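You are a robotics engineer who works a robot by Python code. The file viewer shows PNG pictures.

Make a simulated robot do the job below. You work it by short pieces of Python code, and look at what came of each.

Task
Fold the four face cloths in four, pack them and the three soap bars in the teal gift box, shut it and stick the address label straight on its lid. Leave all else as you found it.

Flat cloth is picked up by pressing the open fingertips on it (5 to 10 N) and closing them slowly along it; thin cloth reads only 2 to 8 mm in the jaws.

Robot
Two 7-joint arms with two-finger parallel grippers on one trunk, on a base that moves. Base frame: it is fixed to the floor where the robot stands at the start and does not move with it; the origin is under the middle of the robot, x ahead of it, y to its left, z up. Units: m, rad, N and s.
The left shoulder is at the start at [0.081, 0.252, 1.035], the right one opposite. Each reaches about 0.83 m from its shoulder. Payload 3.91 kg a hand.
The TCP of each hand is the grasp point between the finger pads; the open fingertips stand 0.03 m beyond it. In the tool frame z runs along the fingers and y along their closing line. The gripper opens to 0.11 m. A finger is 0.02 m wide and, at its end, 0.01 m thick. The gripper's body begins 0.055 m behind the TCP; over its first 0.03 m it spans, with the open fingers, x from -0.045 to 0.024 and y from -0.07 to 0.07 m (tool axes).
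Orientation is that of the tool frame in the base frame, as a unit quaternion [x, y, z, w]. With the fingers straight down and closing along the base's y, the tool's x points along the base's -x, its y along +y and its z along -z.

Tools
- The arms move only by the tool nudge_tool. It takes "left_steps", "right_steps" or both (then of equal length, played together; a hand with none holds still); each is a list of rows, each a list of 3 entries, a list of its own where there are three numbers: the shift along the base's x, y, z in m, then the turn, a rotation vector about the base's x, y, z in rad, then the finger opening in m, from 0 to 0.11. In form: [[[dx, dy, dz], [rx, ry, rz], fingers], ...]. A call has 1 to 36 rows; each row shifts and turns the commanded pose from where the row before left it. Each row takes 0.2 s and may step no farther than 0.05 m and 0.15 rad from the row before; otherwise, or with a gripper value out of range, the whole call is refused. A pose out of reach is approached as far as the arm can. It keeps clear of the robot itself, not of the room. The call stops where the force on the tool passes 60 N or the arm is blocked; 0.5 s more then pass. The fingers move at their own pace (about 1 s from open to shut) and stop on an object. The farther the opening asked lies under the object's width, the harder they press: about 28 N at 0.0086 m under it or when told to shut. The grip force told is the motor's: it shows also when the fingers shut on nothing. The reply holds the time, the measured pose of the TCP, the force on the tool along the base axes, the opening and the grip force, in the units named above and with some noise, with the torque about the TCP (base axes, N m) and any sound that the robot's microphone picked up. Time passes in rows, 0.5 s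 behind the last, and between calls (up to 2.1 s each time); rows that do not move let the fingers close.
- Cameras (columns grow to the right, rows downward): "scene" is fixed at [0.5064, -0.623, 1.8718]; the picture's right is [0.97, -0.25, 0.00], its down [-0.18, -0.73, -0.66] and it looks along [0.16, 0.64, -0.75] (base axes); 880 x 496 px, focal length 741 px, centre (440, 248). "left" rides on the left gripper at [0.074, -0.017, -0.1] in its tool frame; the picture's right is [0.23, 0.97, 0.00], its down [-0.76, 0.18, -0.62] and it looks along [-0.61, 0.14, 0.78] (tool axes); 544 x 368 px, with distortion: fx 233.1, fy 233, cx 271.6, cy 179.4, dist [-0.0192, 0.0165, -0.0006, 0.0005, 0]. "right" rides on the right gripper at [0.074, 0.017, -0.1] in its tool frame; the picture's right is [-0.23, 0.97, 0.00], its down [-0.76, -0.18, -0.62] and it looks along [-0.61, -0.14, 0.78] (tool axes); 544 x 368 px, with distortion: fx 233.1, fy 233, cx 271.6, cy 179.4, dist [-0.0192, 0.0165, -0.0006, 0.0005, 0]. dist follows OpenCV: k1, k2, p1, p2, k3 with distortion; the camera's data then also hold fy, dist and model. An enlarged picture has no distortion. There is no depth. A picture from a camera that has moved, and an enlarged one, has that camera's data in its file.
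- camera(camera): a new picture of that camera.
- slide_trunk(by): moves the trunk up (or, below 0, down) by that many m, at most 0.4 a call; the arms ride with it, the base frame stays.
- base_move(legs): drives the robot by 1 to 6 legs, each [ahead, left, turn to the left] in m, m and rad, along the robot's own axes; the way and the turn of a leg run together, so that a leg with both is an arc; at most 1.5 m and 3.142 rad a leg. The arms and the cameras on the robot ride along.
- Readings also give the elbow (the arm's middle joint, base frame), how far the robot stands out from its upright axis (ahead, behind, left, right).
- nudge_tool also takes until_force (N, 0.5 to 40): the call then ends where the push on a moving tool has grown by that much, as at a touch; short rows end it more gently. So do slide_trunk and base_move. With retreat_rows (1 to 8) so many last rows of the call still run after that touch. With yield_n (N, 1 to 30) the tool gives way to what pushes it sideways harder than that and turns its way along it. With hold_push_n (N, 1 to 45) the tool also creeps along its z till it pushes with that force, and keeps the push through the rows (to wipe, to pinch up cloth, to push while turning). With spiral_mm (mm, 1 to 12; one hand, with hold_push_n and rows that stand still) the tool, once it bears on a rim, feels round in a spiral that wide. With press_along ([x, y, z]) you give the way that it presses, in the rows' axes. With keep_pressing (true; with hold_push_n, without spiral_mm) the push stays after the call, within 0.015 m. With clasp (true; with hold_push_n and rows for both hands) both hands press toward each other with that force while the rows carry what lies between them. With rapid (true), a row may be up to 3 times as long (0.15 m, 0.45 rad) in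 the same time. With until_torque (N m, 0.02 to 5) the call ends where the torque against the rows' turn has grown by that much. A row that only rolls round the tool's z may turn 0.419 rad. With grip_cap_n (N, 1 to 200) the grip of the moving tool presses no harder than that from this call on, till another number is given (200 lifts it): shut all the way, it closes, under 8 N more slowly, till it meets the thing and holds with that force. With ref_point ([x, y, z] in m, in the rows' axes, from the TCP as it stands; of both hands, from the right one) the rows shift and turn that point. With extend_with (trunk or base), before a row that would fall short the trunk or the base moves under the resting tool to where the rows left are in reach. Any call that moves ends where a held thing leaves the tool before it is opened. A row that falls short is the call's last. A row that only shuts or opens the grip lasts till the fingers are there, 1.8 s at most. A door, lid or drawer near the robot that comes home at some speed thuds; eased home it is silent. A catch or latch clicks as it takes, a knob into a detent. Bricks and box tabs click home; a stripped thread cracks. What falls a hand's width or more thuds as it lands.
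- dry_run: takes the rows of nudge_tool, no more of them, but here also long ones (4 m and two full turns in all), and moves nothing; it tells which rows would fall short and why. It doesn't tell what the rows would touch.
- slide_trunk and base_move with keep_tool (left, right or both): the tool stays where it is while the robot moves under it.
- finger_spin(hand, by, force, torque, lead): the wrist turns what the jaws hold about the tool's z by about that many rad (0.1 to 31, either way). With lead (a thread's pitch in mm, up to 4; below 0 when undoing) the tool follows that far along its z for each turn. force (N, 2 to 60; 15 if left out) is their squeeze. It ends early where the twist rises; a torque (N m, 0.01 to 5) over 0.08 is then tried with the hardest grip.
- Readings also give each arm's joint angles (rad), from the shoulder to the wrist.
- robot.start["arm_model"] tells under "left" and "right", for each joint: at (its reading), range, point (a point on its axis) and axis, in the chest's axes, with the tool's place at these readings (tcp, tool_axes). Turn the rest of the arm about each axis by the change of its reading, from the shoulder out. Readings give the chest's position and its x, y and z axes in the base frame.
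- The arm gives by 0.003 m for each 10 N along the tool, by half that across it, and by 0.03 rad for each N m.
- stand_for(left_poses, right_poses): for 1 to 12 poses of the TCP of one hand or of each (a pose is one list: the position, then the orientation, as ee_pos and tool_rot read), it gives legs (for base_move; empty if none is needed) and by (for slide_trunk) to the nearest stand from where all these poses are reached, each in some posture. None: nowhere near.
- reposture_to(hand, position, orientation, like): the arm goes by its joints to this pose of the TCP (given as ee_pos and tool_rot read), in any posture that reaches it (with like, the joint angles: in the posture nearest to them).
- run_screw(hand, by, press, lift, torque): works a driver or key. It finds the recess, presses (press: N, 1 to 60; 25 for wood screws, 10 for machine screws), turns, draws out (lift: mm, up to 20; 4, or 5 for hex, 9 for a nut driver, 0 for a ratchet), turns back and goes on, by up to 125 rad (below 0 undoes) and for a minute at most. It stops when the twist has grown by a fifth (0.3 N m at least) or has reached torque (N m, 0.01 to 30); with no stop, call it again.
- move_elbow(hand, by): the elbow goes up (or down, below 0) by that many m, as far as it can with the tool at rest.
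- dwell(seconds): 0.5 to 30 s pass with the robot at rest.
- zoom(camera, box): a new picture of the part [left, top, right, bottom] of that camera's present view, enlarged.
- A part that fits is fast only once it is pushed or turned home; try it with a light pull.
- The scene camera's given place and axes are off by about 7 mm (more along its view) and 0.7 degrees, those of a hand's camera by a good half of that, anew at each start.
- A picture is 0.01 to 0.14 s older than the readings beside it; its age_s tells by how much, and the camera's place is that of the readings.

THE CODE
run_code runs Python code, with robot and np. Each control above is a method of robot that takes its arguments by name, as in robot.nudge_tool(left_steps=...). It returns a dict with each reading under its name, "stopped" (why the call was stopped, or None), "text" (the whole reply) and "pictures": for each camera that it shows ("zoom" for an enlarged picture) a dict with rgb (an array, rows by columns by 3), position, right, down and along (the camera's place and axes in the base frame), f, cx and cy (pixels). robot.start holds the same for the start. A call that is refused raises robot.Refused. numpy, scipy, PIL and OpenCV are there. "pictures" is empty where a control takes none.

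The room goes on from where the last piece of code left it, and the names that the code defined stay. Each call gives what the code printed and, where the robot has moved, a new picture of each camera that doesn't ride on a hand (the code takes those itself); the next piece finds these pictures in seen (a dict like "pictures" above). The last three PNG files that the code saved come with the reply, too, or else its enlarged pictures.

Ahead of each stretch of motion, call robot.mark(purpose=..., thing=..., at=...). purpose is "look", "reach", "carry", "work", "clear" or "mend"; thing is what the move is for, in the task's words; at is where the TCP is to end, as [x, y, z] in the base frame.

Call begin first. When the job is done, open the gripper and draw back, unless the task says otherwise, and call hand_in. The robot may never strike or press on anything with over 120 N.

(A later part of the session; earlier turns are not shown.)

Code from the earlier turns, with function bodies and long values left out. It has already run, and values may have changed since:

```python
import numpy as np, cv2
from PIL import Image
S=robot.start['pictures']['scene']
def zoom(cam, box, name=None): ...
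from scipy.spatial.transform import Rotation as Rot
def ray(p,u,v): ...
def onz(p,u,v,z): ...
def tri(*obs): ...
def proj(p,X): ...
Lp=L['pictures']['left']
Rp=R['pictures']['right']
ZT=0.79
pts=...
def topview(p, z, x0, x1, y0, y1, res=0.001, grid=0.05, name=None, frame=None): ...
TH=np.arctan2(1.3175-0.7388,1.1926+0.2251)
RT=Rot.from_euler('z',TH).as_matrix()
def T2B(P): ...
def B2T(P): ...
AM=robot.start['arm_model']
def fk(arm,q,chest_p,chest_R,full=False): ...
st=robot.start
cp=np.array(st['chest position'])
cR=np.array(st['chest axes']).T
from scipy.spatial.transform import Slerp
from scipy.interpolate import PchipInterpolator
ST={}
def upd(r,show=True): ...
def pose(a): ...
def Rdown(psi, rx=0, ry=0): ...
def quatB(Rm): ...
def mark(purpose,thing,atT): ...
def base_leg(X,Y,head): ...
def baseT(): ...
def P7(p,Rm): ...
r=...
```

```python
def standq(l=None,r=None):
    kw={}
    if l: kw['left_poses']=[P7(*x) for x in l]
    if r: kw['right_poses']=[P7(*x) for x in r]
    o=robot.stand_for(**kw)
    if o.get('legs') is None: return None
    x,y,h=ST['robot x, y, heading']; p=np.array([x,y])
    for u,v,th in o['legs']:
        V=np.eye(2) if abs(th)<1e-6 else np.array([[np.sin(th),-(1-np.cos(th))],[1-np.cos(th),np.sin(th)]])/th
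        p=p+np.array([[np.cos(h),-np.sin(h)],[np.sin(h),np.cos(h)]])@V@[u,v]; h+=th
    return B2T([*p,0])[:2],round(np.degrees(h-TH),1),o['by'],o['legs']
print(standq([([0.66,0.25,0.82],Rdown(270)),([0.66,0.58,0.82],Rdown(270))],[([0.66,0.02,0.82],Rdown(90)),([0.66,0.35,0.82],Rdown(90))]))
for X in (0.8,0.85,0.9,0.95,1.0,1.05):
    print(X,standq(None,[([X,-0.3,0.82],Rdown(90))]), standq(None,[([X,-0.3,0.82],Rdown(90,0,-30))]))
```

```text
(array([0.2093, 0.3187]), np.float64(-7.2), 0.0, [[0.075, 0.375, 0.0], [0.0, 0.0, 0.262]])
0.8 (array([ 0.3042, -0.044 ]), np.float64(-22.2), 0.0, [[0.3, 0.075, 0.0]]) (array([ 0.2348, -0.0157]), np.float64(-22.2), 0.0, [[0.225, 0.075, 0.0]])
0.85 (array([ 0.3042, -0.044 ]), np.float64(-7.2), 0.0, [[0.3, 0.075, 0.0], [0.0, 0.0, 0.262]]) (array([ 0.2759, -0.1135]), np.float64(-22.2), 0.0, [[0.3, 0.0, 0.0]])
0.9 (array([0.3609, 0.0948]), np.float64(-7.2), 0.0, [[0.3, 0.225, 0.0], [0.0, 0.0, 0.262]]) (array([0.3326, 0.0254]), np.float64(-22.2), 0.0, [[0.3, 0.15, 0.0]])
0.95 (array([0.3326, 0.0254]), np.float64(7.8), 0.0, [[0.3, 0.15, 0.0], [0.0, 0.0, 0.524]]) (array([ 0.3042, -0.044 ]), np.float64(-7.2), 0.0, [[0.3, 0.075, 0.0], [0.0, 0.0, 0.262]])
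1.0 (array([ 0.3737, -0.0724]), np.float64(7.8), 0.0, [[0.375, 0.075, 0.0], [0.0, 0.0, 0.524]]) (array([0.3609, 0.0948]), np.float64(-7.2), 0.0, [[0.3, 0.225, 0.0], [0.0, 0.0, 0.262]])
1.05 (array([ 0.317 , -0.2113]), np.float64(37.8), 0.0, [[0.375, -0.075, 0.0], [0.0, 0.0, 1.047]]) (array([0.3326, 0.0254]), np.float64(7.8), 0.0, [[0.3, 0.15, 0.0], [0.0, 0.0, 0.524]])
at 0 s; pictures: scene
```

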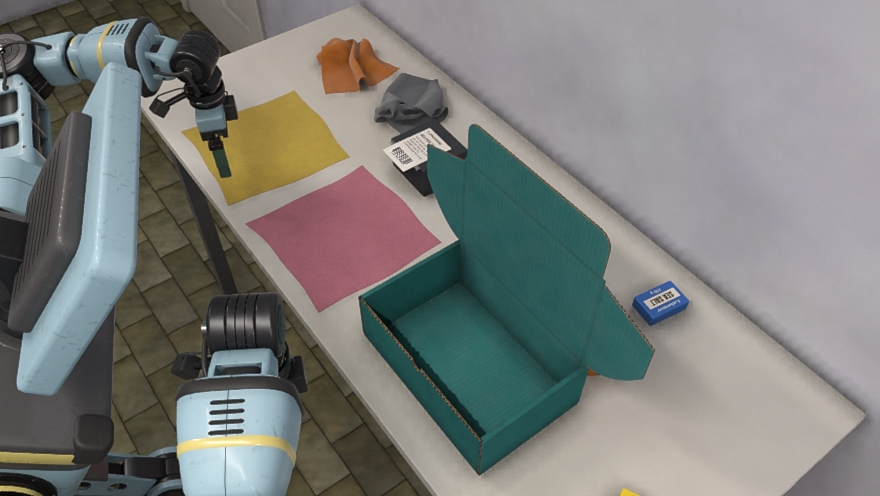

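```python
S0=S; L0=Lp; R0=Rp
leg=base_leg(0.18,0.32,0); print(leg)
mark('reach','yellow face cloth',[0.535,0.826,0.942])
r=upd(robot.base_move(legs=[leg]))
print(baseT(), ST['chest position'], ST['stands out'])
def cam(c,name=None,scale=2):
    p=robot.camera(camera=c)['pictures'][c]
    if name: Image.fromarray(p['rgb']).resize((p['rgb'].shape[1]*scale,p['rgb'].shape[0]*scale),Image.LANCZOS).save(name)
    return p
S1=cam('scene'); L1=cam('left','left.png'); R1=cam('right','right.png')
```

```text
[0.11756672927026014, 0.35132493165505235, 0.3875521863714018]
t=3.5 stopped=None
 l T=[0.5323 0.8309 0.9418] z=[ 0.01 -0.   -1.  ] x=[-1.   -0.01 -0.01] w=0.1099 g=0.0 F=[ 0.3  0.3 -0.2] elb=[0.23 0.9  1.11] q=[ 1.29  1.84 -0.55  2.05 -1.31  1.62 -2.81]
 r T=[0.5883 0.186  1.0382] z=[ 0.  0. -1.] x=[-1. -0. -0.] w=0.1099 g=0.0 F=[ 0.1  0.6 -0.2] elb=[ 0.51 -0.11  1.16] q=[ 2.63  0.65 -1.5   2.   -1.07  1.73 -1.74]
(array([0.1791, 0.3238]), np.float64(0.25484094897944487)) [0.104, 0.3914, 1.0461] [0.45, 0.32, 0.65, 0.5]
at 4 s; pictures: scene, left.png, right.png
```

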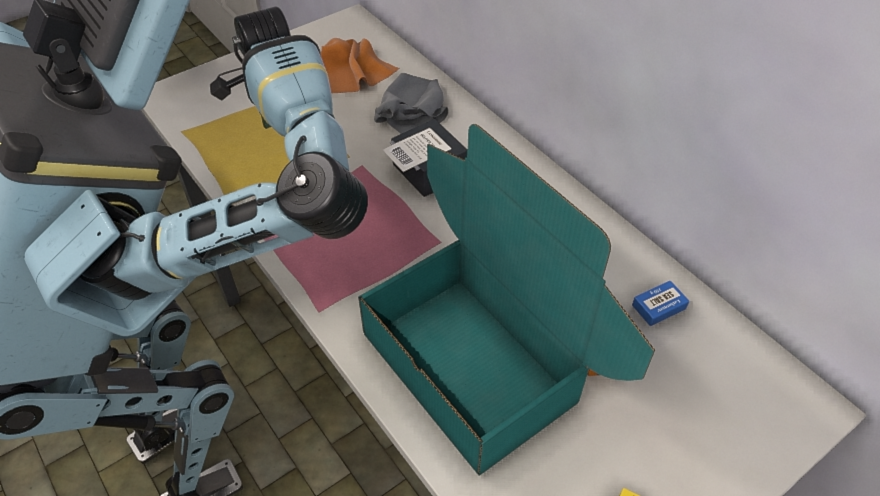

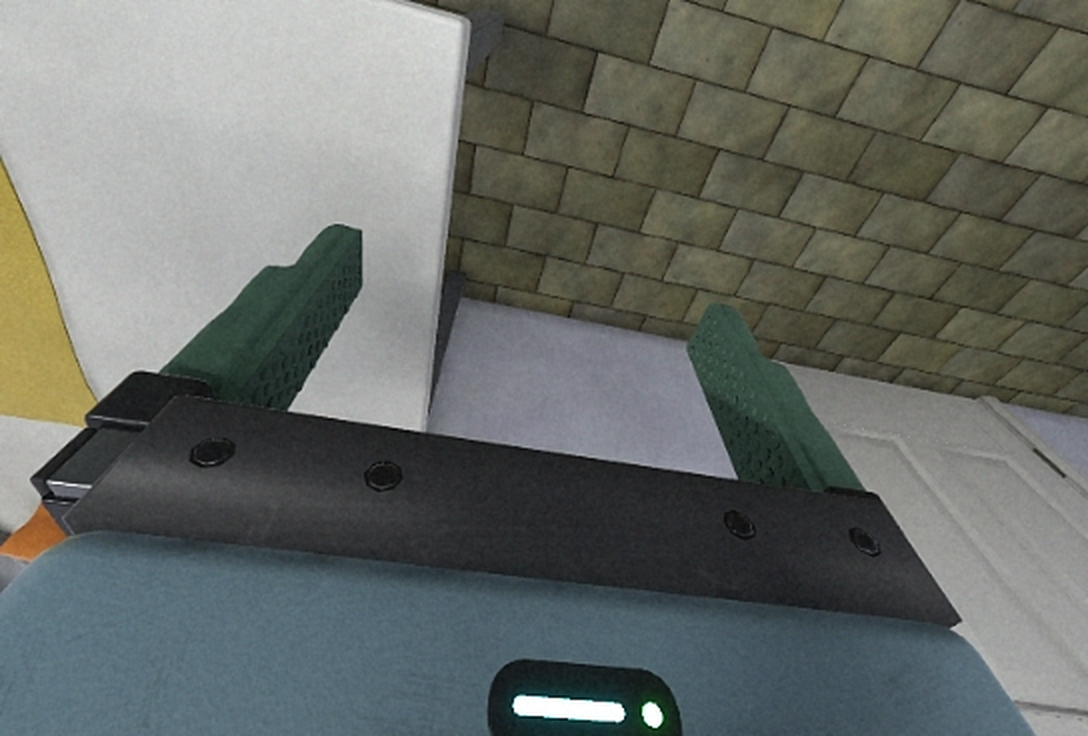

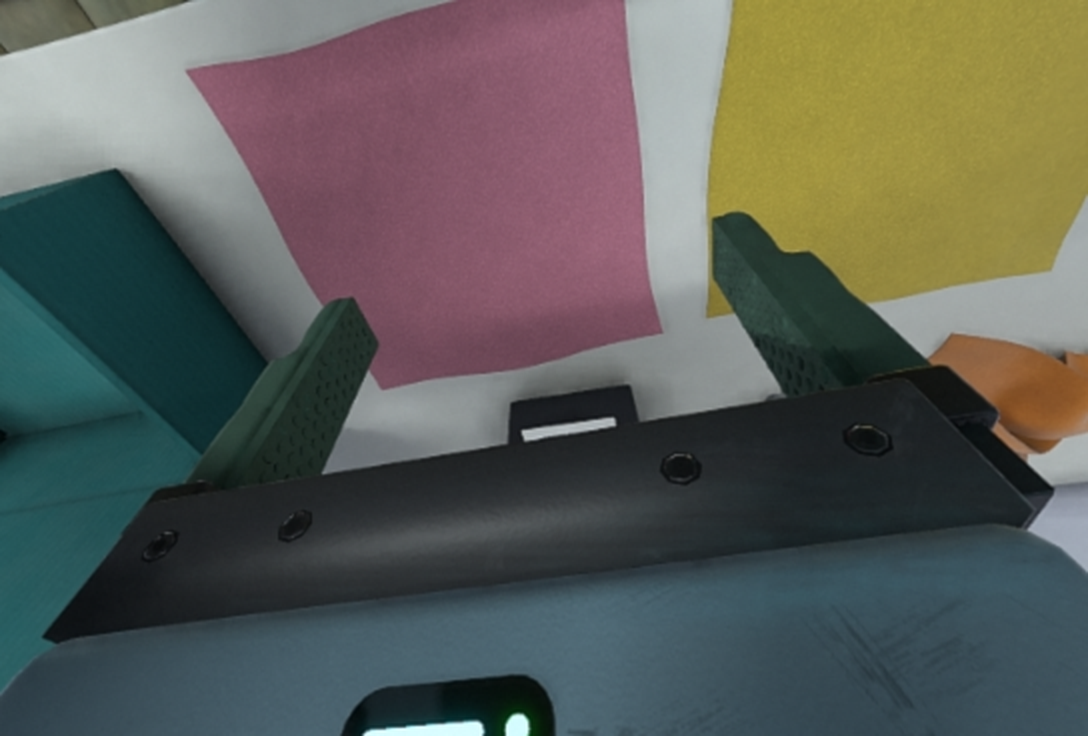

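```python
def rotT(Ra,Rb): return Rot.from_matrix(Rb@Ra.T).as_rotvec()
def dense(p0,R0_,w0,wps,smooth=True,m=40):
    # wps: list of (p,R or None,w or None); returns samples over parameter 0..len(wps)
    P=[np.array(p0,float)];Rs=[R0_];W=[w0]
    for p,Rm,w in wps:
        P.append(np.array(p,float) if p is not None else P[-1]); Rs.append(Rm if Rm is not None else Rs[-1]); W.append(w if w is not None else W[-1])
    return np.array(P),Rs,np.array(W)
CW={'left':0.11,'right':0.11}
def plan(left=None,right=None,step=0.04,rstep=0.13,smooth=True,ease=True,n=None,start=None):
    arms={a:w for a,w in(('left',left),('right',right)) if w}
    D={}
    for a,w in arms.items():
        p,Rm=pose(a) if not(start and a in start) else start[a]
        D[a]=dense(p,Rm,CW[a],w)
    K=len(next(iter(arms.values())))
    cost=np.array([max(max(np.linalg.norm(P[i+1]-P[i])/step,np.linalg.norm(rotT(Rs[i],Rs[i+1]))/rstep) for P,Rs,W in D.values()) for i in range(K)])
    cost=np.maximum(cost,0.3)
    t=np.r_[0,np.cumsum(cost)]
    N=n or int(np.ceil(t[-1]+(1 if ease else 0)))
    while True:
        wt=np.ones(N)
        if ease and N>=3: wt[0]=0.6; wt[-1]=0.5
        s=np.r_[0,np.cumsum(wt)]/wt.sum()*t[-1]; s[-1]=t[-1]
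        out={};ok=True;tr={}
        for a,(P,Rs,W) in D.items():
            pp=PchipInterpolator(t,P)(s) if (smooth and K>1) else np.stack([np.interp(s,t,P[:,j]) for j in range(3)],1)
            rr=Slerp(t,Rot.from_matrix(np.array(Rs)))(s).as_matrix(); ww=np.interp(s,t,W)
            rows=[]
            for i in range(N):
                d=T2B(pp[i+1]-pp[i]); rv=T2B(rotT(rr[i],rr[i+1]))
                if np.linalg.norm(d)>0.0495 or np.linalg.norm(rv)>0.148: ok=False
                rows.append([[float(x) for x in d],[float(x) for x in rv],float(np.clip(ww[i+1],0,0.11))])
            out[a+'_steps']=rows; tr[a]=(pp,rr)
        if ok: break
        N+=1
    plan.tr=tr
    return out
def run(rows,show=True,**kw):
    N=len(next(iter(rows.values())))
    for i in range(0,N,36):
        part={k:v[i:i+36] for k,v in rows.items()}
        r=robot.nudge_tool(**part,**kw)
        for k,v in part.items(): CW[k.split('_')[0]]=v[-1][2]
        upd(r,show and (i+36>=N or r['stopped'] is not None))
        if r['stopped']: break
    return r
def dry(rows):
    N=len(next(iter(rows.values())))
    if N>36:
        k=int(np.ceil(N/36)); new={}
        for key,v in rows.items():
            new[key]=[]
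            for i in range(0,N,k):
                ch=v[i:i+k]; Rr=Rot.identity()
                for x in ch: Rr=Rot.from_rotvec(x[1])*Rr
                new[key].append([[float(z) for z in np.sum([x[0] for x in ch],0)],[float(z) for z in Rr.as_rotvec()],ch[-1][2]])
        rows=new
    r=robot.dry_run(**rows); print('DRY',N,'rows:',r['text']); return r
rows=plan(left=[([0.669,0.582,0.88],Rdown(266),0.04)],right=[([0.654,0.347,0.88],Rdown(86),0.04)])
dry(rows)
```

```text
DRY 14 rows: every row is in reach
at 4 s; pictures: scene
```

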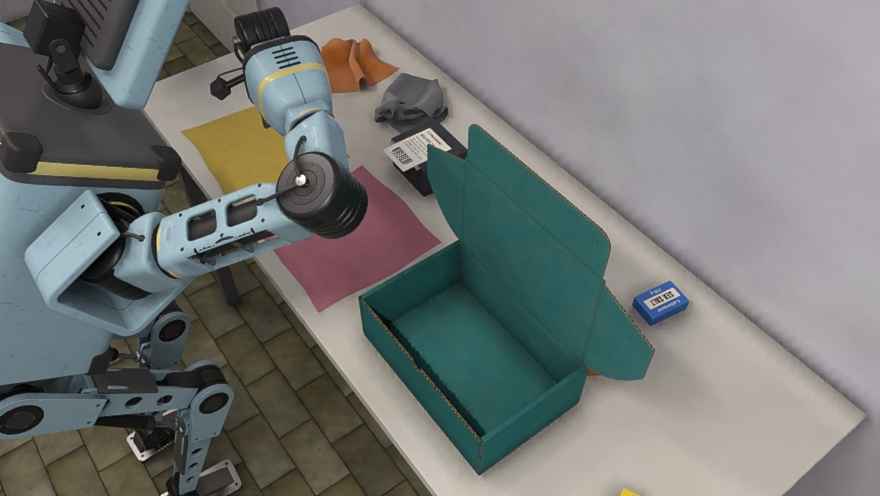

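```python
mark('reach','yellow face cloth',[0.654,0.347,0.88])
run(rows)
S2=cam('scene'); L2=cam('left','left.png'); R2=cam('right','right.png')
```

```text
t=7.2 stopped=None
 l T=[0.6684 0.5822 0.8802] z=[ 0.  0. -1.] x=[-0.07 -1.   -0.  ] w=0.0402 g=0.1 F=[ 0.5  0.2 -0.4] elb=[0.48 0.82 0.99] q=[ 1.93  0.9  -1.18  1.95 -1.63  1.82 -0.64]
 r T=[0.6539 0.3461 0.8795] z=[-0. -0. -1.] x=[ 0.07  1.   -0.  ] w=0.0402 g=0.0 F=[0.2 0.  0.1] elb=[0.58 0.05 1.14] q=[ 2.5   0.14 -1.86  1.64 -1.24  1.32 -0.09]
 | left joints allow a turn about the tool's z of: [2.269, -3.665] | right joints allow a turn about the tool's z of: [3.491, -2.967]
at 7 s; pictures: scene, left.png, right.png
```

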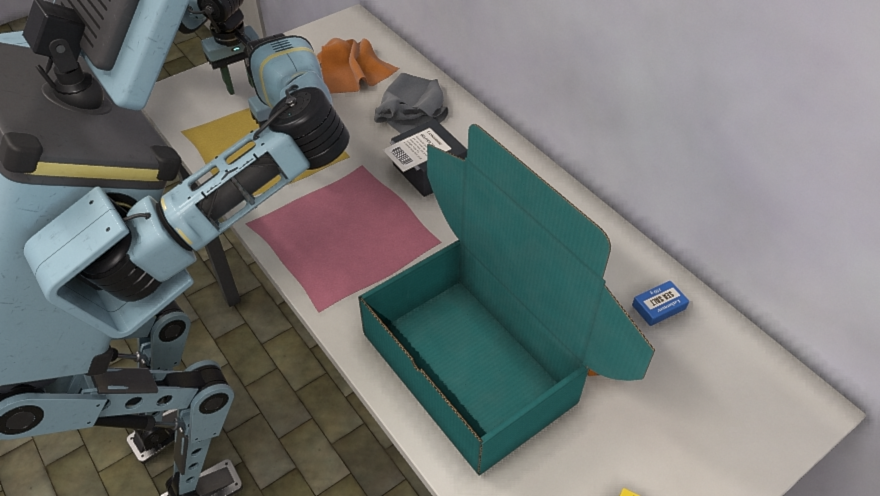

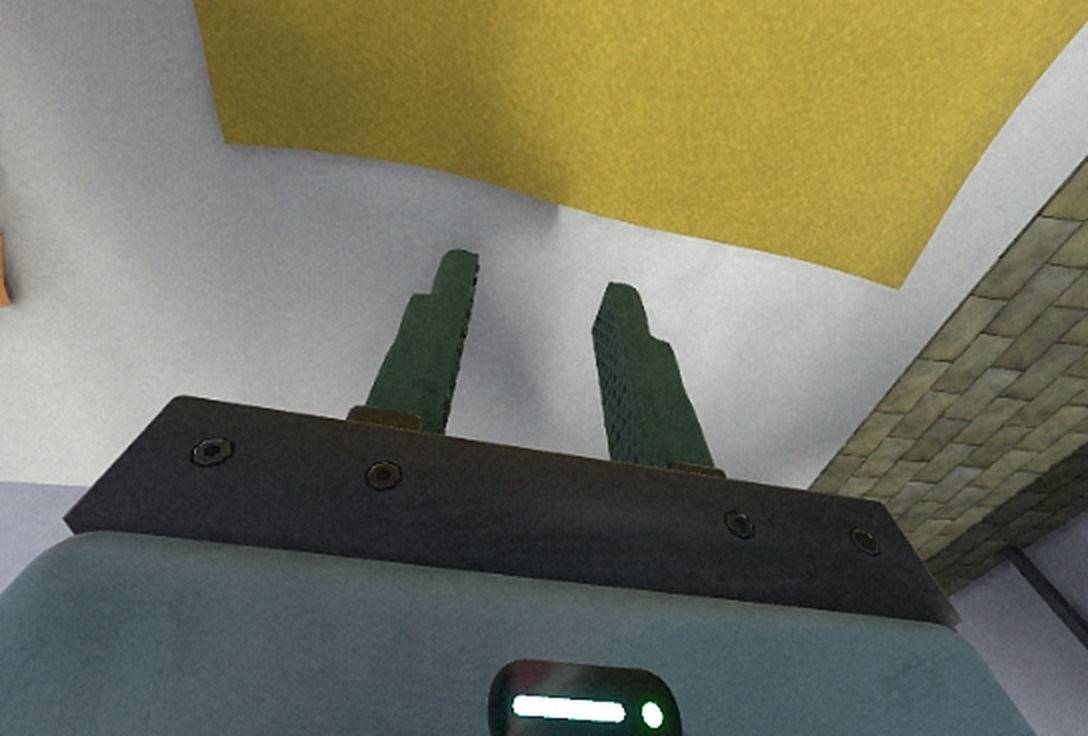

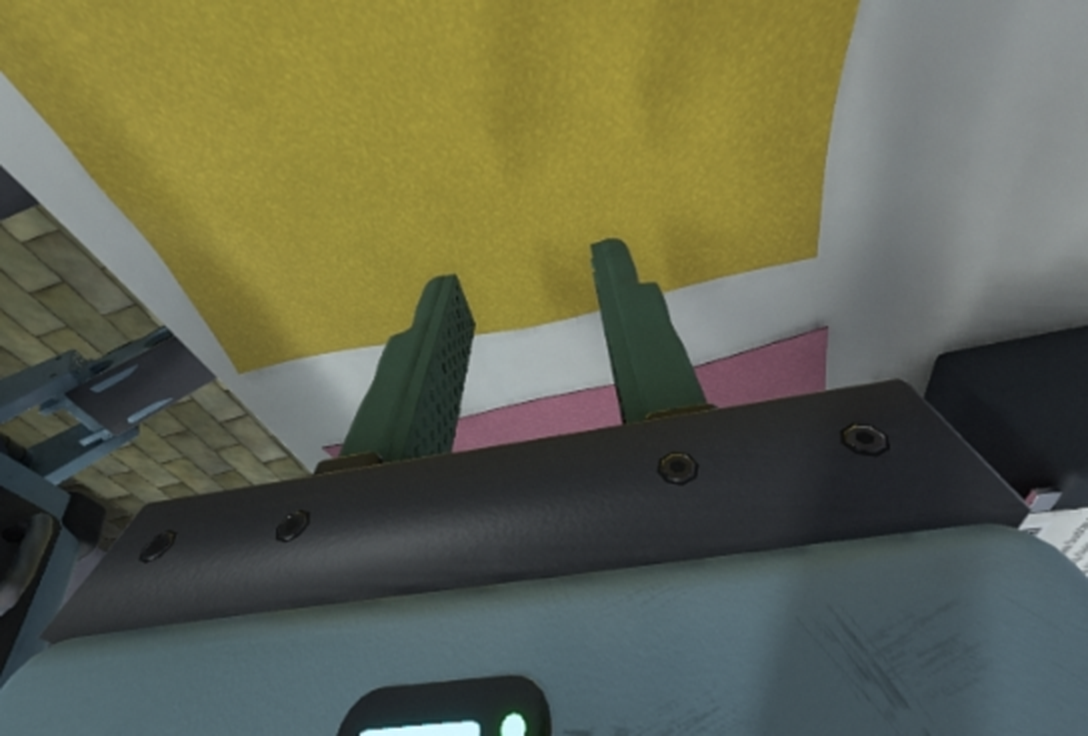

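```python
from scipy.optimize import least_squares
CAL={'scene':np.zeros(6),'left':np.zeros(6),'right':np.zeros(6)}
def cal(p,c,x=None,ex=None):
    x=CAL[c] if x is None else x
    M=np.stack([p['right'],p['down'],p['along']],1); U,_,Vt=np.linalg.svd(M); M=U@Vt
    q=dict(p); pos=np.array(p['position'])+M@x[:3]; M=M@Rot.from_rotvec(x[3:]).as_matrix()
    if ex is not None: pos=pos+ex[:3]; M=Rot.from_rotvec(ex[3:]).as_matrix()@M
    # into the table frame
    q['position']=B2T(pos); q['right'],q['down'],q['along']=B2T(M[:,0]),B2T(M[:,1]),B2T(M[:,2]); return q
PICS={'S':(S0,'scene'),'L0':(L0,'left'),'R0':(R0,'right'),'L1':(L1,'left'),'R1':(R1,'right'),'L2':(L2,'left'),'R2':(R2,'right')}
OBS=[]
def ob(pic,d,s=2):
    for k,(u,v) in d.items(): OBS.append((pic,k,u/s,v/s))
ob('S',{k:pts[k] for k in('y_nr','y_nl','y_fl','y_fr','p_nl','p_nr','p_fr','p_fl','b_nl','b_nr','disp')}); ob('S',dict(oA=(651,187),bt_nl=(720,595)))
ob('L0',dict(y_nr=(485,137),y_nl=(1090,68),y_fl=(871,466),p_nl=(366,170)))
ob('R0',dict(p_nr=(1023,120),p_fr=(1043,374),bt_nl=(1003,316),b_nl=(891,240),b_nr=(555,411)))
ob('R1',dict(p_nr=(186,70),p_fr=(383,389),p_fl=(662,333),y_fr=(707,318),y_fl=(1052,271),b_nl=(117,169),disp=(511,402),disp2=(629,385),oA=(952,333)))
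ob('L2',dict(y_fl=(225,143),y_nl=(901,289)))
ob('R2',dict(y_nr=(238,373),y_fr=(817,257),p_fl=(828,326),p_nl=(322,445),disp2=(938,353)))
FREE={'bt_nl'}
def bundle(zfix=None,verbose=True):
    names=sorted({o[1] for o in OBS}); pk=[k for k in PICS if PICS[k][1]!='scene']
    x0=[]
    for n in names:
        o=[o for o in OBS if o[1]==n]
        X=tri(*[(cal(*PICS[a]),u,v) for a,_,u,v in o])[0] if n in FREE and len(o)>1 else onz(cal(*PICS[o[0][0]]),o[0][2],o[0][3],ZT)
        x0+=list(X)
    n3=len(x0); x0=np.r_[x0,ZT,CAL['scene'],CAL['left'],CAL['right'],np.zeros(6*len(pk))]
    def un(x):
        C={c:x[n3+1+6*i:n3+7+6*i] for i,c in enumerate(('scene','left','right'))}
        E={k:x[n3+19+6*i:n3+25+6*i] for i,k in enumerate(pk)}
        return dict(zip(names,x[:n3].reshape(-1,3))),x[n3],C,E
    def f(x):
        P,z,C,E=un(x); cams={k:cal(p,c,C[c],E.get(k)) for k,(p,c) in PICS.items()}; r=[]
        for a,n,u,v in OBS: r+=list((proj(cams[a],P[n])[0]-[u,v])/0.7)
        for n in names:
            if n not in FREE: r.append((P[n][2]-z)/0.0015)
        r+=list(C['scene']/[.006,.006,.01,.01,.01,.01])
        for c in('left','right'): r+=list(C[c]/[.003,.003,.005,.006,.006,.006])
        for k in pk: r+=list(E[k]/[.002,.002,.002,.004,.004,.004])
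        if zfix: r.append((z-zfix)/0.001)
        return np.array(r)
    s=least_squares(f,x0,loss='soft_l1'); P,z,C,E=un(s.x)
    if verbose:
        print('z',z,'cost',s.cost); print(C); print({k:np.round(v,4) for k,v in E.items()})
        for n in names: print(n,P[n])
        r=f(s.x)[:2*len(OBS)].reshape(-1,2)*0.7
        print([(o[0],o[1],np.round(e,1)) for o,e in zip(OBS,r) if np.linalg.norm(e)>1.2])
    return P,z,C
PT,z,C=bundle()
```

```text
z 0.8019117921274711 cost 14.643453251728655
{'scene': array([-0.0083, -0.0036, -0.0001, -0.0093, -0.0016, -0.0027]), 'left': array([ 0.0025, -0.0007,  0.0008,  0.0086,  0.0032, -0.0004]), 'right': array([ 0.0036,  0.0013,  0.0023,  0.0006,  0.0047, -0.0002])}
{'L0': array([-0.0007,  0.0006,  0.0007,  0.0011,  0.0028, -0.0008]), 'R0': array([ 0.0002, -0.0001,  0.0002, -0.0004,  0.0004,  0.0002]), 'L1': array([-0., -0.,  0., -0., -0.,  0.]), 'R1': array([-0.0004, -0.0004, -0.0003, -0.0012,  0.0009, -0.0003]), 'L2': array([-0.0003,  0.0002, -0.0011,  0.0002, -0.0007,  0.0019]), 'R2': array([ 0.0023, -0.0007,  0.0002, -0.001 , -0.0037,  0.0013])}
b_nl [ 0.548  -0.1031  0.8021]
b_nr [ 0.5521 -0.4204  0.8013]
bt_nl [ 0.5503 -0.1014  0.908 ]
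disp [0.8257 0.1055 0.8022]
disp2 [0.8264 0.2226 0.8013]
oA [0.8318 0.5099 0.8019]
p_fl [0.7727 0.2571 0.8023]
p_fr [ 0.7801 -0.012   0.8017]
p_nl [0.4999 0.2529 0.8008]
p_nr [ 0.5077 -0.0173  0.8013]
y_fl [0.7813 0.5657 0.8024]
y_fr [0.7656 0.2958 0.8022]
y_nl [0.5096 0.5814 0.802 ]
y_nr [0.494  0.3152 0.8034]
[('S', 'bt_nl', array([-0.3, -1.8]))]
at 7 s; pictures: none, as the robot has not moved
```

```python
CAL.update(C); ZT=0.80
def camT(c,name=None,scale=2): return cal(cam(c,name,scale),c)
a=topview(cal(L2,'left'),0.802,0.45,0.85,0.25,0.65,res=0.0007,grid=0.05)
b=topview(cal(R2,'right'),0.802,0.45,0.85,0.25,0.65,res=0.0007,grid=0.05)
Image.fromarray(np.hstack([a,b])).save('top.png')
topview(cal(S0,'scene'),0.802,0.42,1.18,-0.75,0.85,res=0.001,grid=0.1,name='top2.png');
for a,p in(('left',L2),('right',R2)):
    pc=cal(p,a); t,Rm=pose(a); w=ST[a+'_gripper_width']/2
    print(a,2*proj(pc,[t+Rm@[x,y,0.03] for x in(0.01,-0.01) for y in(-w,w)]))
```

```text
left [[474.2941 254.2143]
 [603.0039 281.3986]
 [465.6874 309.7327]
 [584.8726 332.8599]]
right [[458.3035 269.9   ]
 [586.7105 242.1232]
 [478.2642 322.3191]
 [597.1438 298.6805]]
at 7 s; pictures: top.png, top2.png
```

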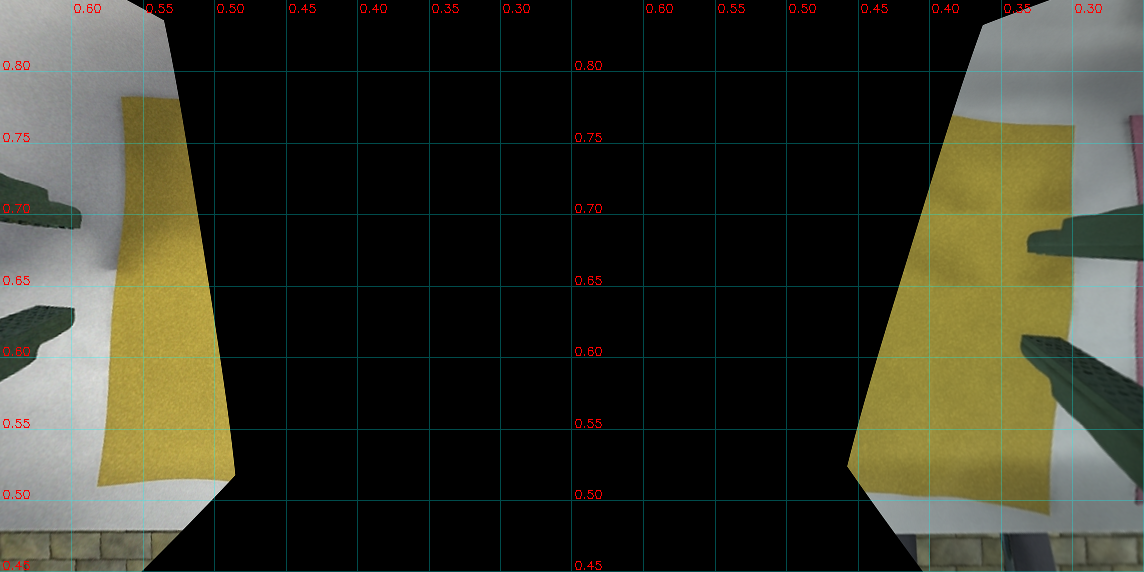

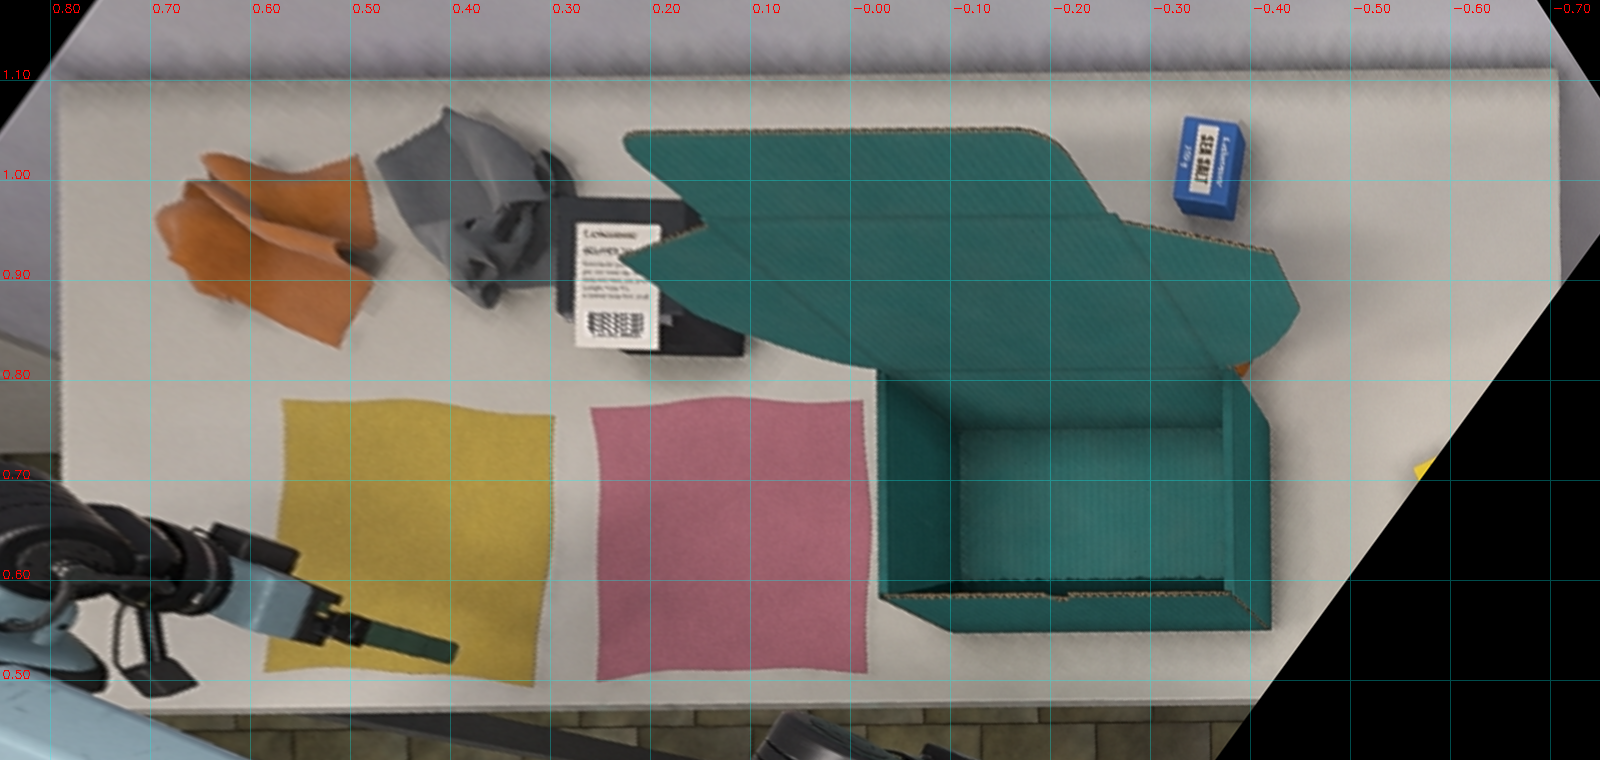

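```python
mark('reach','yellow face cloth',[0.631,0.320,0.832])
rows=plan(left=[([0.646,0.551,0.843],Rdown(266.6),0.04)],right=[([0.631,0.320,0.843],Rdown(86.6),0.04)],step=0.02)
run(rows,show=False)
rows=plan(left=[([0.646,0.551,0.823],Rdown(266.6),0.04)],right=[([0.631,0.320,0.823],Rdown(86.6),0.04)],step=0.002,ease=False)
run(rows,until_force=3)
L3=camT('left','left.png'); R3=camT('right','right.png')
```

```text
t=10.3 stopped=stopped in row 6 (left hand): the force on the tool changed by as much as was asked; the commanded pose now lies on the row's line, as far along as the tool got
 l T=[0.6462 0.5512 0.8367] z=[-0.  0. -1.] x=[-0.06 -1.   -0.  ] w=0.0402 g=0.1 F=[0.2 0.1 0.6] elb=[0.49 0.81 0.97] q=[ 1.85  0.87 -1.22  2.04 -1.7   1.76 -0.51]
 r T=[0.6316 0.3206 0.8359] z=[-0.  0. -1.] x=[0.06 1.   0.  ] w=0.0402 g=0.0 F=[-0.1  0.4  0.1] elb=[0.58 0.03 1.12] q=[ 2.45  0.21 -1.92  1.79 -1.34  1.24 -0.01]
 | left joints allow a turn about the tool's z of: [2.443, -3.491] | right joints allow a turn about the tool's z of: [3.491, -2.967] | stopped in row 6 (left hand): the force on the tool changed by as much as was asked; the commanded pose now lies on the row's line, as far along as the tool got
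at 10 s; pictures: scene, left.png, right.png
```

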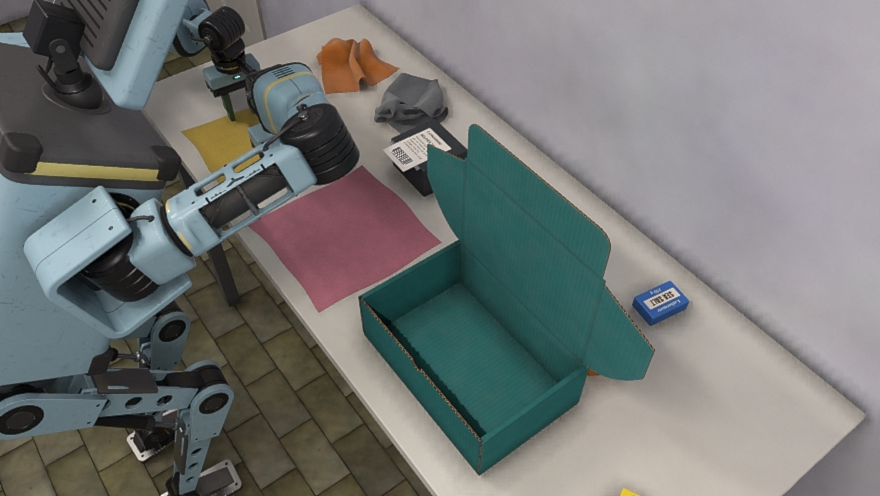

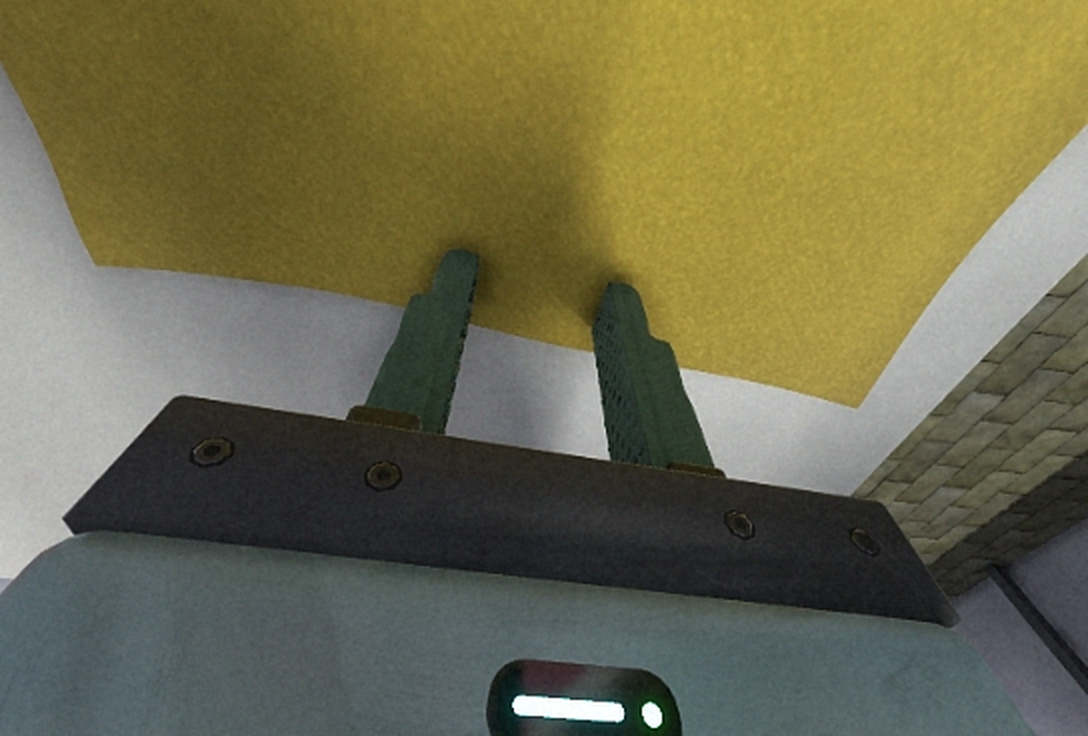

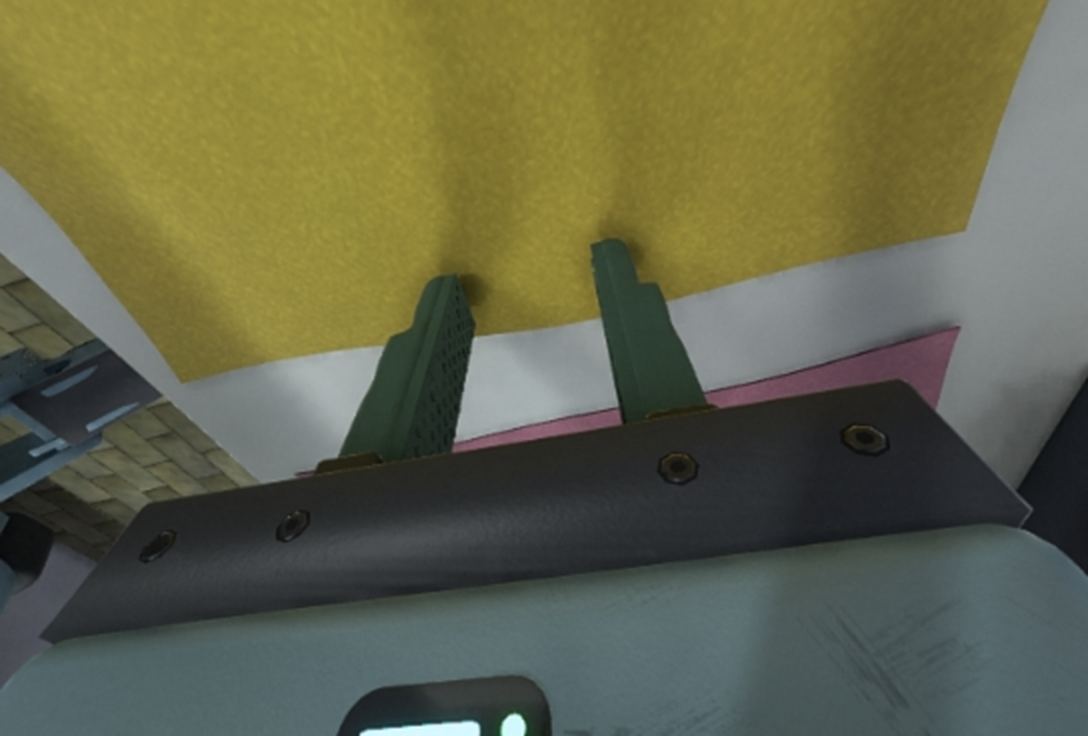

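```python
for z in (0.804,):
    a,b=onz(L3,94/2,265/2,z),onz(L3,858/2,408/2,z); print(a,b,(a+b)/2,np.linalg.norm(a-b))
    a,b=onz(R3,181/2,382/2,z),onz(R3,967/2,231/2,z); print(a,b,(a+b)/2,np.linalg.norm(a-b))
Z=[0.,0.,0.]
def pinch(arms,force=7,pre=5,step=0.005,show=True,post=1):
    rows={}
    n=max(int(np.ceil((CW[a]-0.012)/step)) for a in arms)
    for a in arms:
        w0=CW[a]; ws=[w0]*pre+list(np.linspace(w0,0.012,n+1)[1:])+[0.0]*(1+post)
        rows[a+'_steps']=[[Z,Z,float(w)] for w in ws]
    return run(rows,hold_push_n=force,show=show)
mark('reach','yellow face cloth',[0.631,0.320,0.832])
pinch(['left','right'])
L4=camT('left','left.png'); R4=camT('right','right.png')
```

```text
[0.7815 0.5653 0.804 ] [0.5117 0.5805 0.804 ] [0.6466 0.5729 0.804 ] 0.2702318829715242
[0.4927 0.3173 0.804 ] [0.7615 0.2993 0.804 ] [0.6271 0.3083 0.804 ] 0.26942492736223034
t=23.6 stopped=None
 l T=[0.6462 0.5515 0.8362] z=[ 0.01 -0.   -1.  ] x=[-0.06 -1.    0.  ] w=0.0024 g=28.0 F=[0.3 0.6 8. ] elb=[0.49 0.81 0.97] q=[ 1.84  0.87 -1.21  2.04 -1.71  1.76 -0.51]
 r T=[0.6302 0.3207 0.8304] z=[ 0.01  0.   -1.  ] x=[0.06 1.   0.  ] w=0.0032 g=2.9 F=[-0.8  0.3  6.8] elb=[0.58 0.03 1.12] q=[ 2.44  0.21 -1.92  1.8  -1.36  1.23  0.  ]
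 | left joints allow a turn about the tool's z of: [2.443, -3.491] | right joints allow a turn about the tool's z of: [3.491, -2.967]
at 24 s; pictures: scene, left.png, right.png
```

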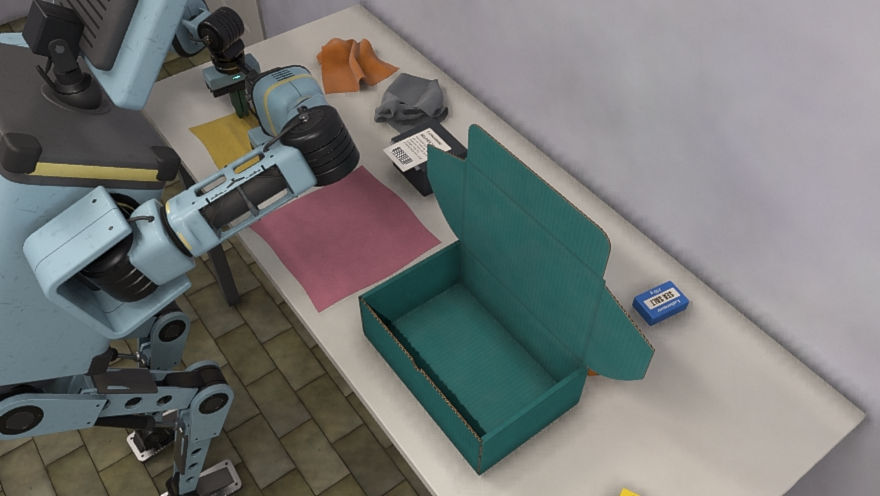

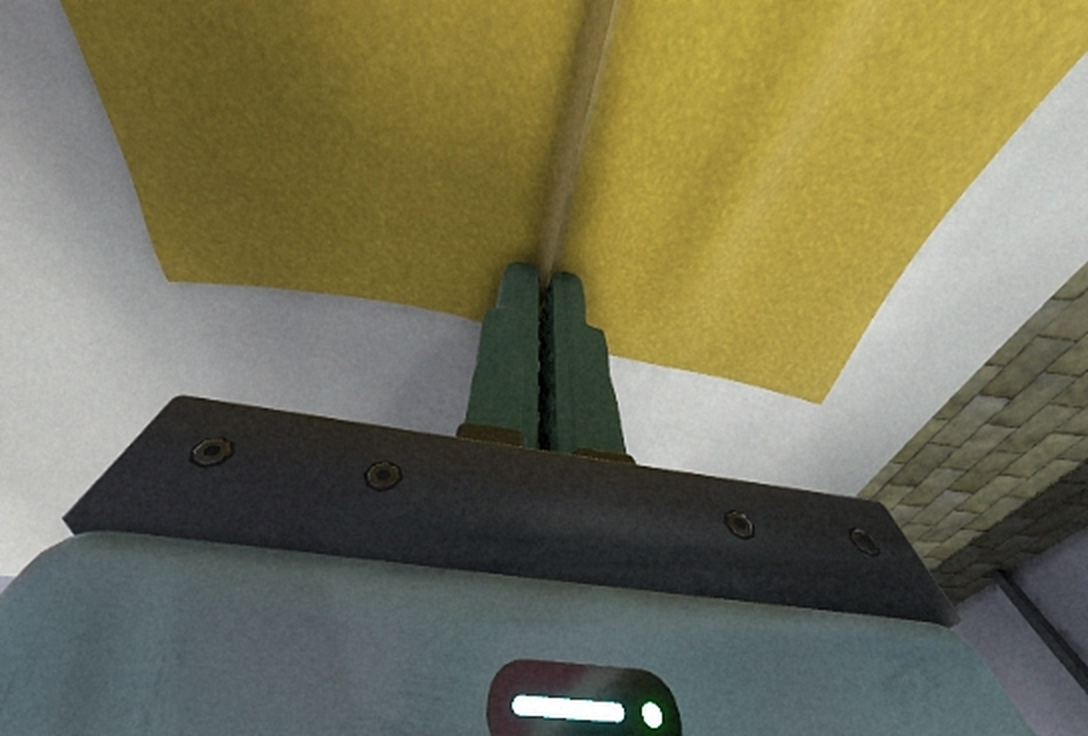

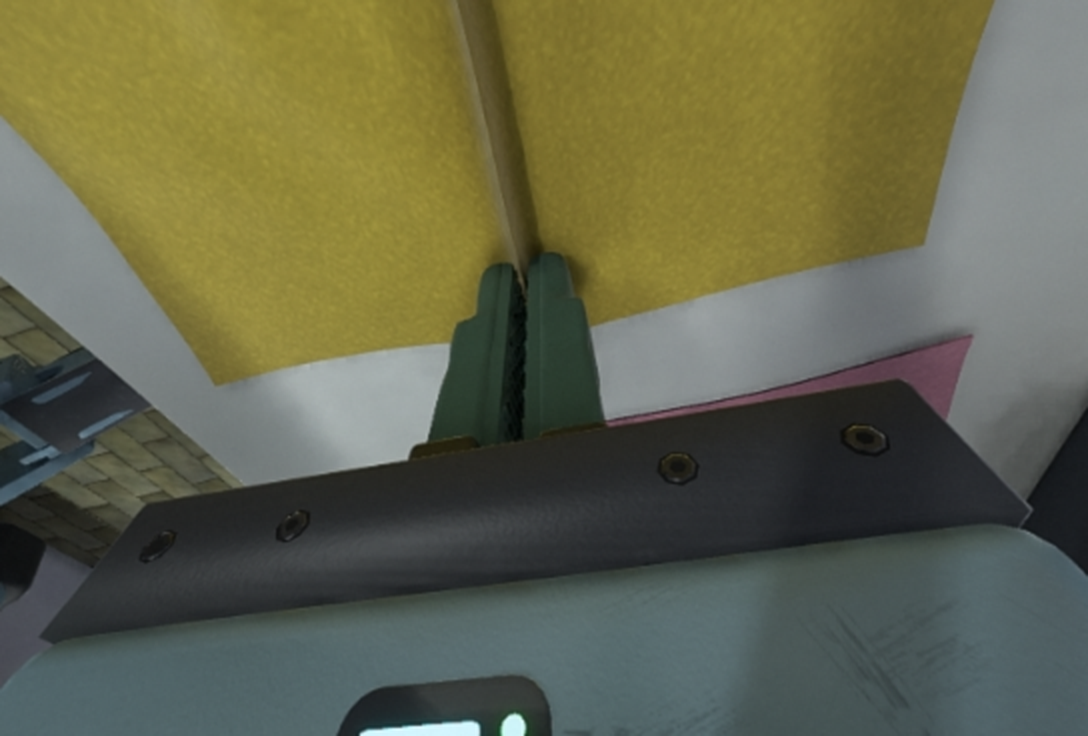

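```python
pl,pr=pose('left')[0],pose('right')[0]
mark('work','yellow face cloth',[0.58,0.32,0.975])
rows=plan(left=[(pl+[0,0,0.012],None,0.0),([0.635,0.551,0.91],None,0),([0.58,0.551,0.975],Rdown(270),0)],right=[(pr+[0,0,0.012],None,0.0),([0.625,0.320,0.905],None,0),([0.58,0.320,0.970],Rdown(90),0)],step=0.018)
run(rows)
L4=camT('left','left.png'); R4=camT('right','right.png'); z=zoom('scene',[150,40,380,230],'z1.png')
```

```text
t=26.7 stopped=None
 l T=[0.5802 0.5505 0.9715] z=[-0.01 -0.   -1.  ] x=[-0. -1.  0.] w=0.0024 g=27.7 F=[ 0.2  0.1 -0.6] elb=[0.47 0.83 1.08] q=[ 2.32  0.94 -1.32  2.19 -1.26  1.82 -0.28]
 r T=[0.5813 0.3199 0.9663] z=[-0.01 -0.01 -1.  ] x=[-0.    1.   -0.01] w=0.0024 g=27.6 F=[0.1 0.3 0. ] elb=[0.55 0.02 1.19] q=[ 2.66  0.26 -1.71  1.88 -1.1   1.43 -0.01]
 | left joints allow a turn about the tool's z of: [2.793, -3.316] | right joints allow a turn about the tool's z of: [3.142, -3.142]
at 28 s; pictures: scene, left.png, right.png, z1.png
```

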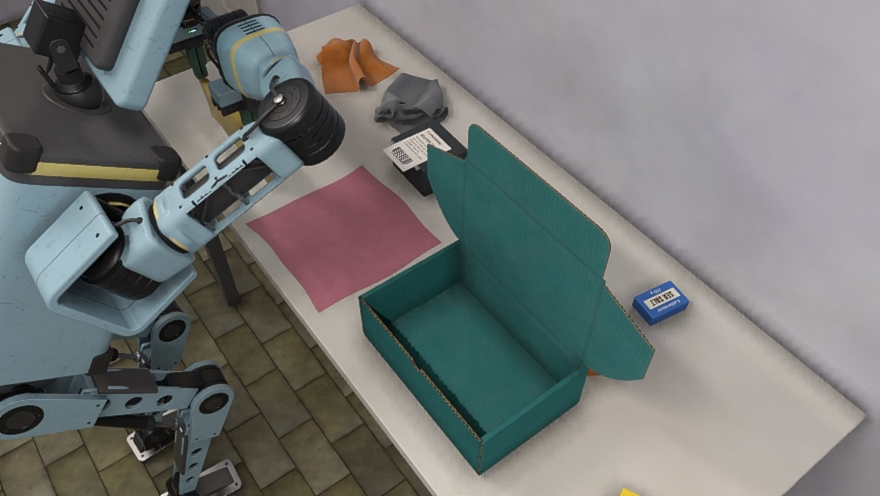

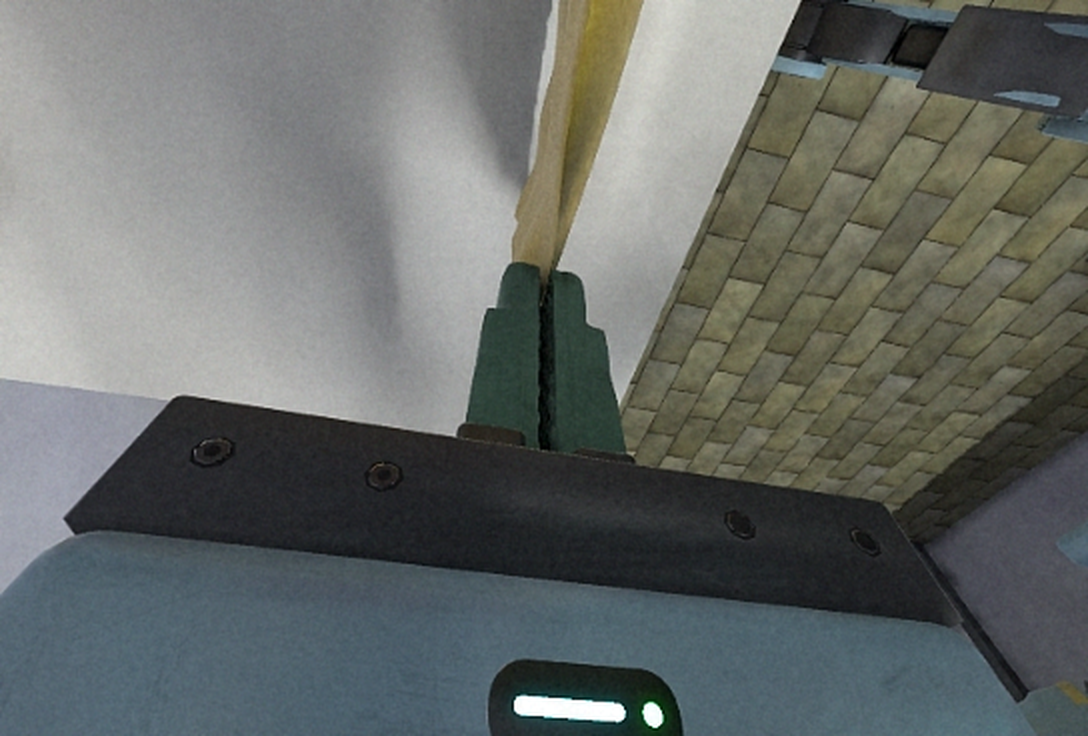

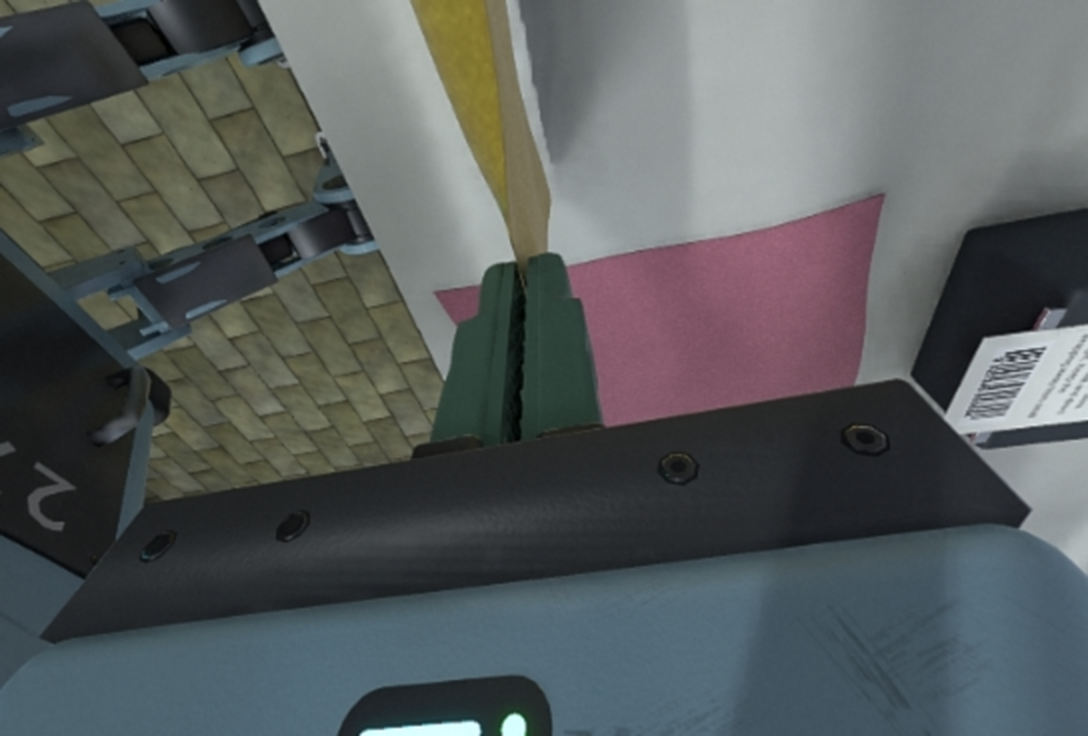

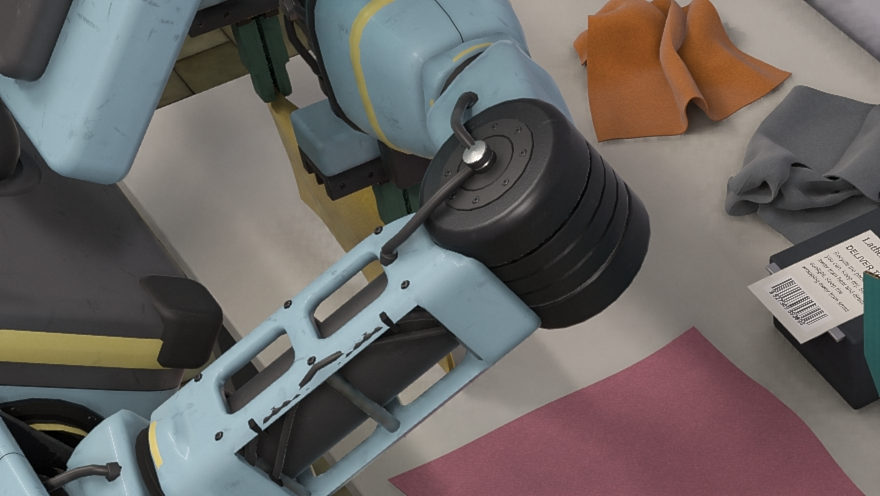

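```python
ZC={'left':0.8365,'right':0.831}
mark('work','yellow face cloth',[0.725,0.32,0.84])
prof=[(0.598,0.118),(0.635,0.088),(0.68,0.045),(0.712,0.016),(0.725,0.008)]
rows=plan(left=[([x,0.5505,ZC['left']+h],Rdown(270),0) for x,h in prof],right=[([x,0.32,ZC['right']+h],Rdown(90),0) for x,h in prof],step=0.016)
run(rows)
L4=camT('left','left.png'); R4=camT('right','right.png')
```

```text
t=30.9 stopped=None
 l T=[0.7247 0.5505 0.8441] z=[ 0.  0. -1.] x=[-0. -1. -0.] w=0.0024 g=28.0 F=[-0.1 -0.4  0.4] elb=[0.52 0.78 1.02] q=[ 2.09  0.76 -1.48  1.71 -1.62  1.62 -0.62]
 r T=[0.7247 0.3201 0.8395] z=[ 0.01  0.   -1.  ] x=[-0.  1.  0.] w=0.0024 g=28.2 F=[-0.3  1.   0.1] elb=[0.59 0.05 1.09] q=[ 2.37  0.15 -1.88  1.42 -1.32  1.32 -0.36]
 | left joints allow a turn about the tool's z of: [2.269, -3.665] | right joints allow a turn about the tool's z of: [3.665, -2.618]
at 31 s; pictures: scene, left.png, right.png
```

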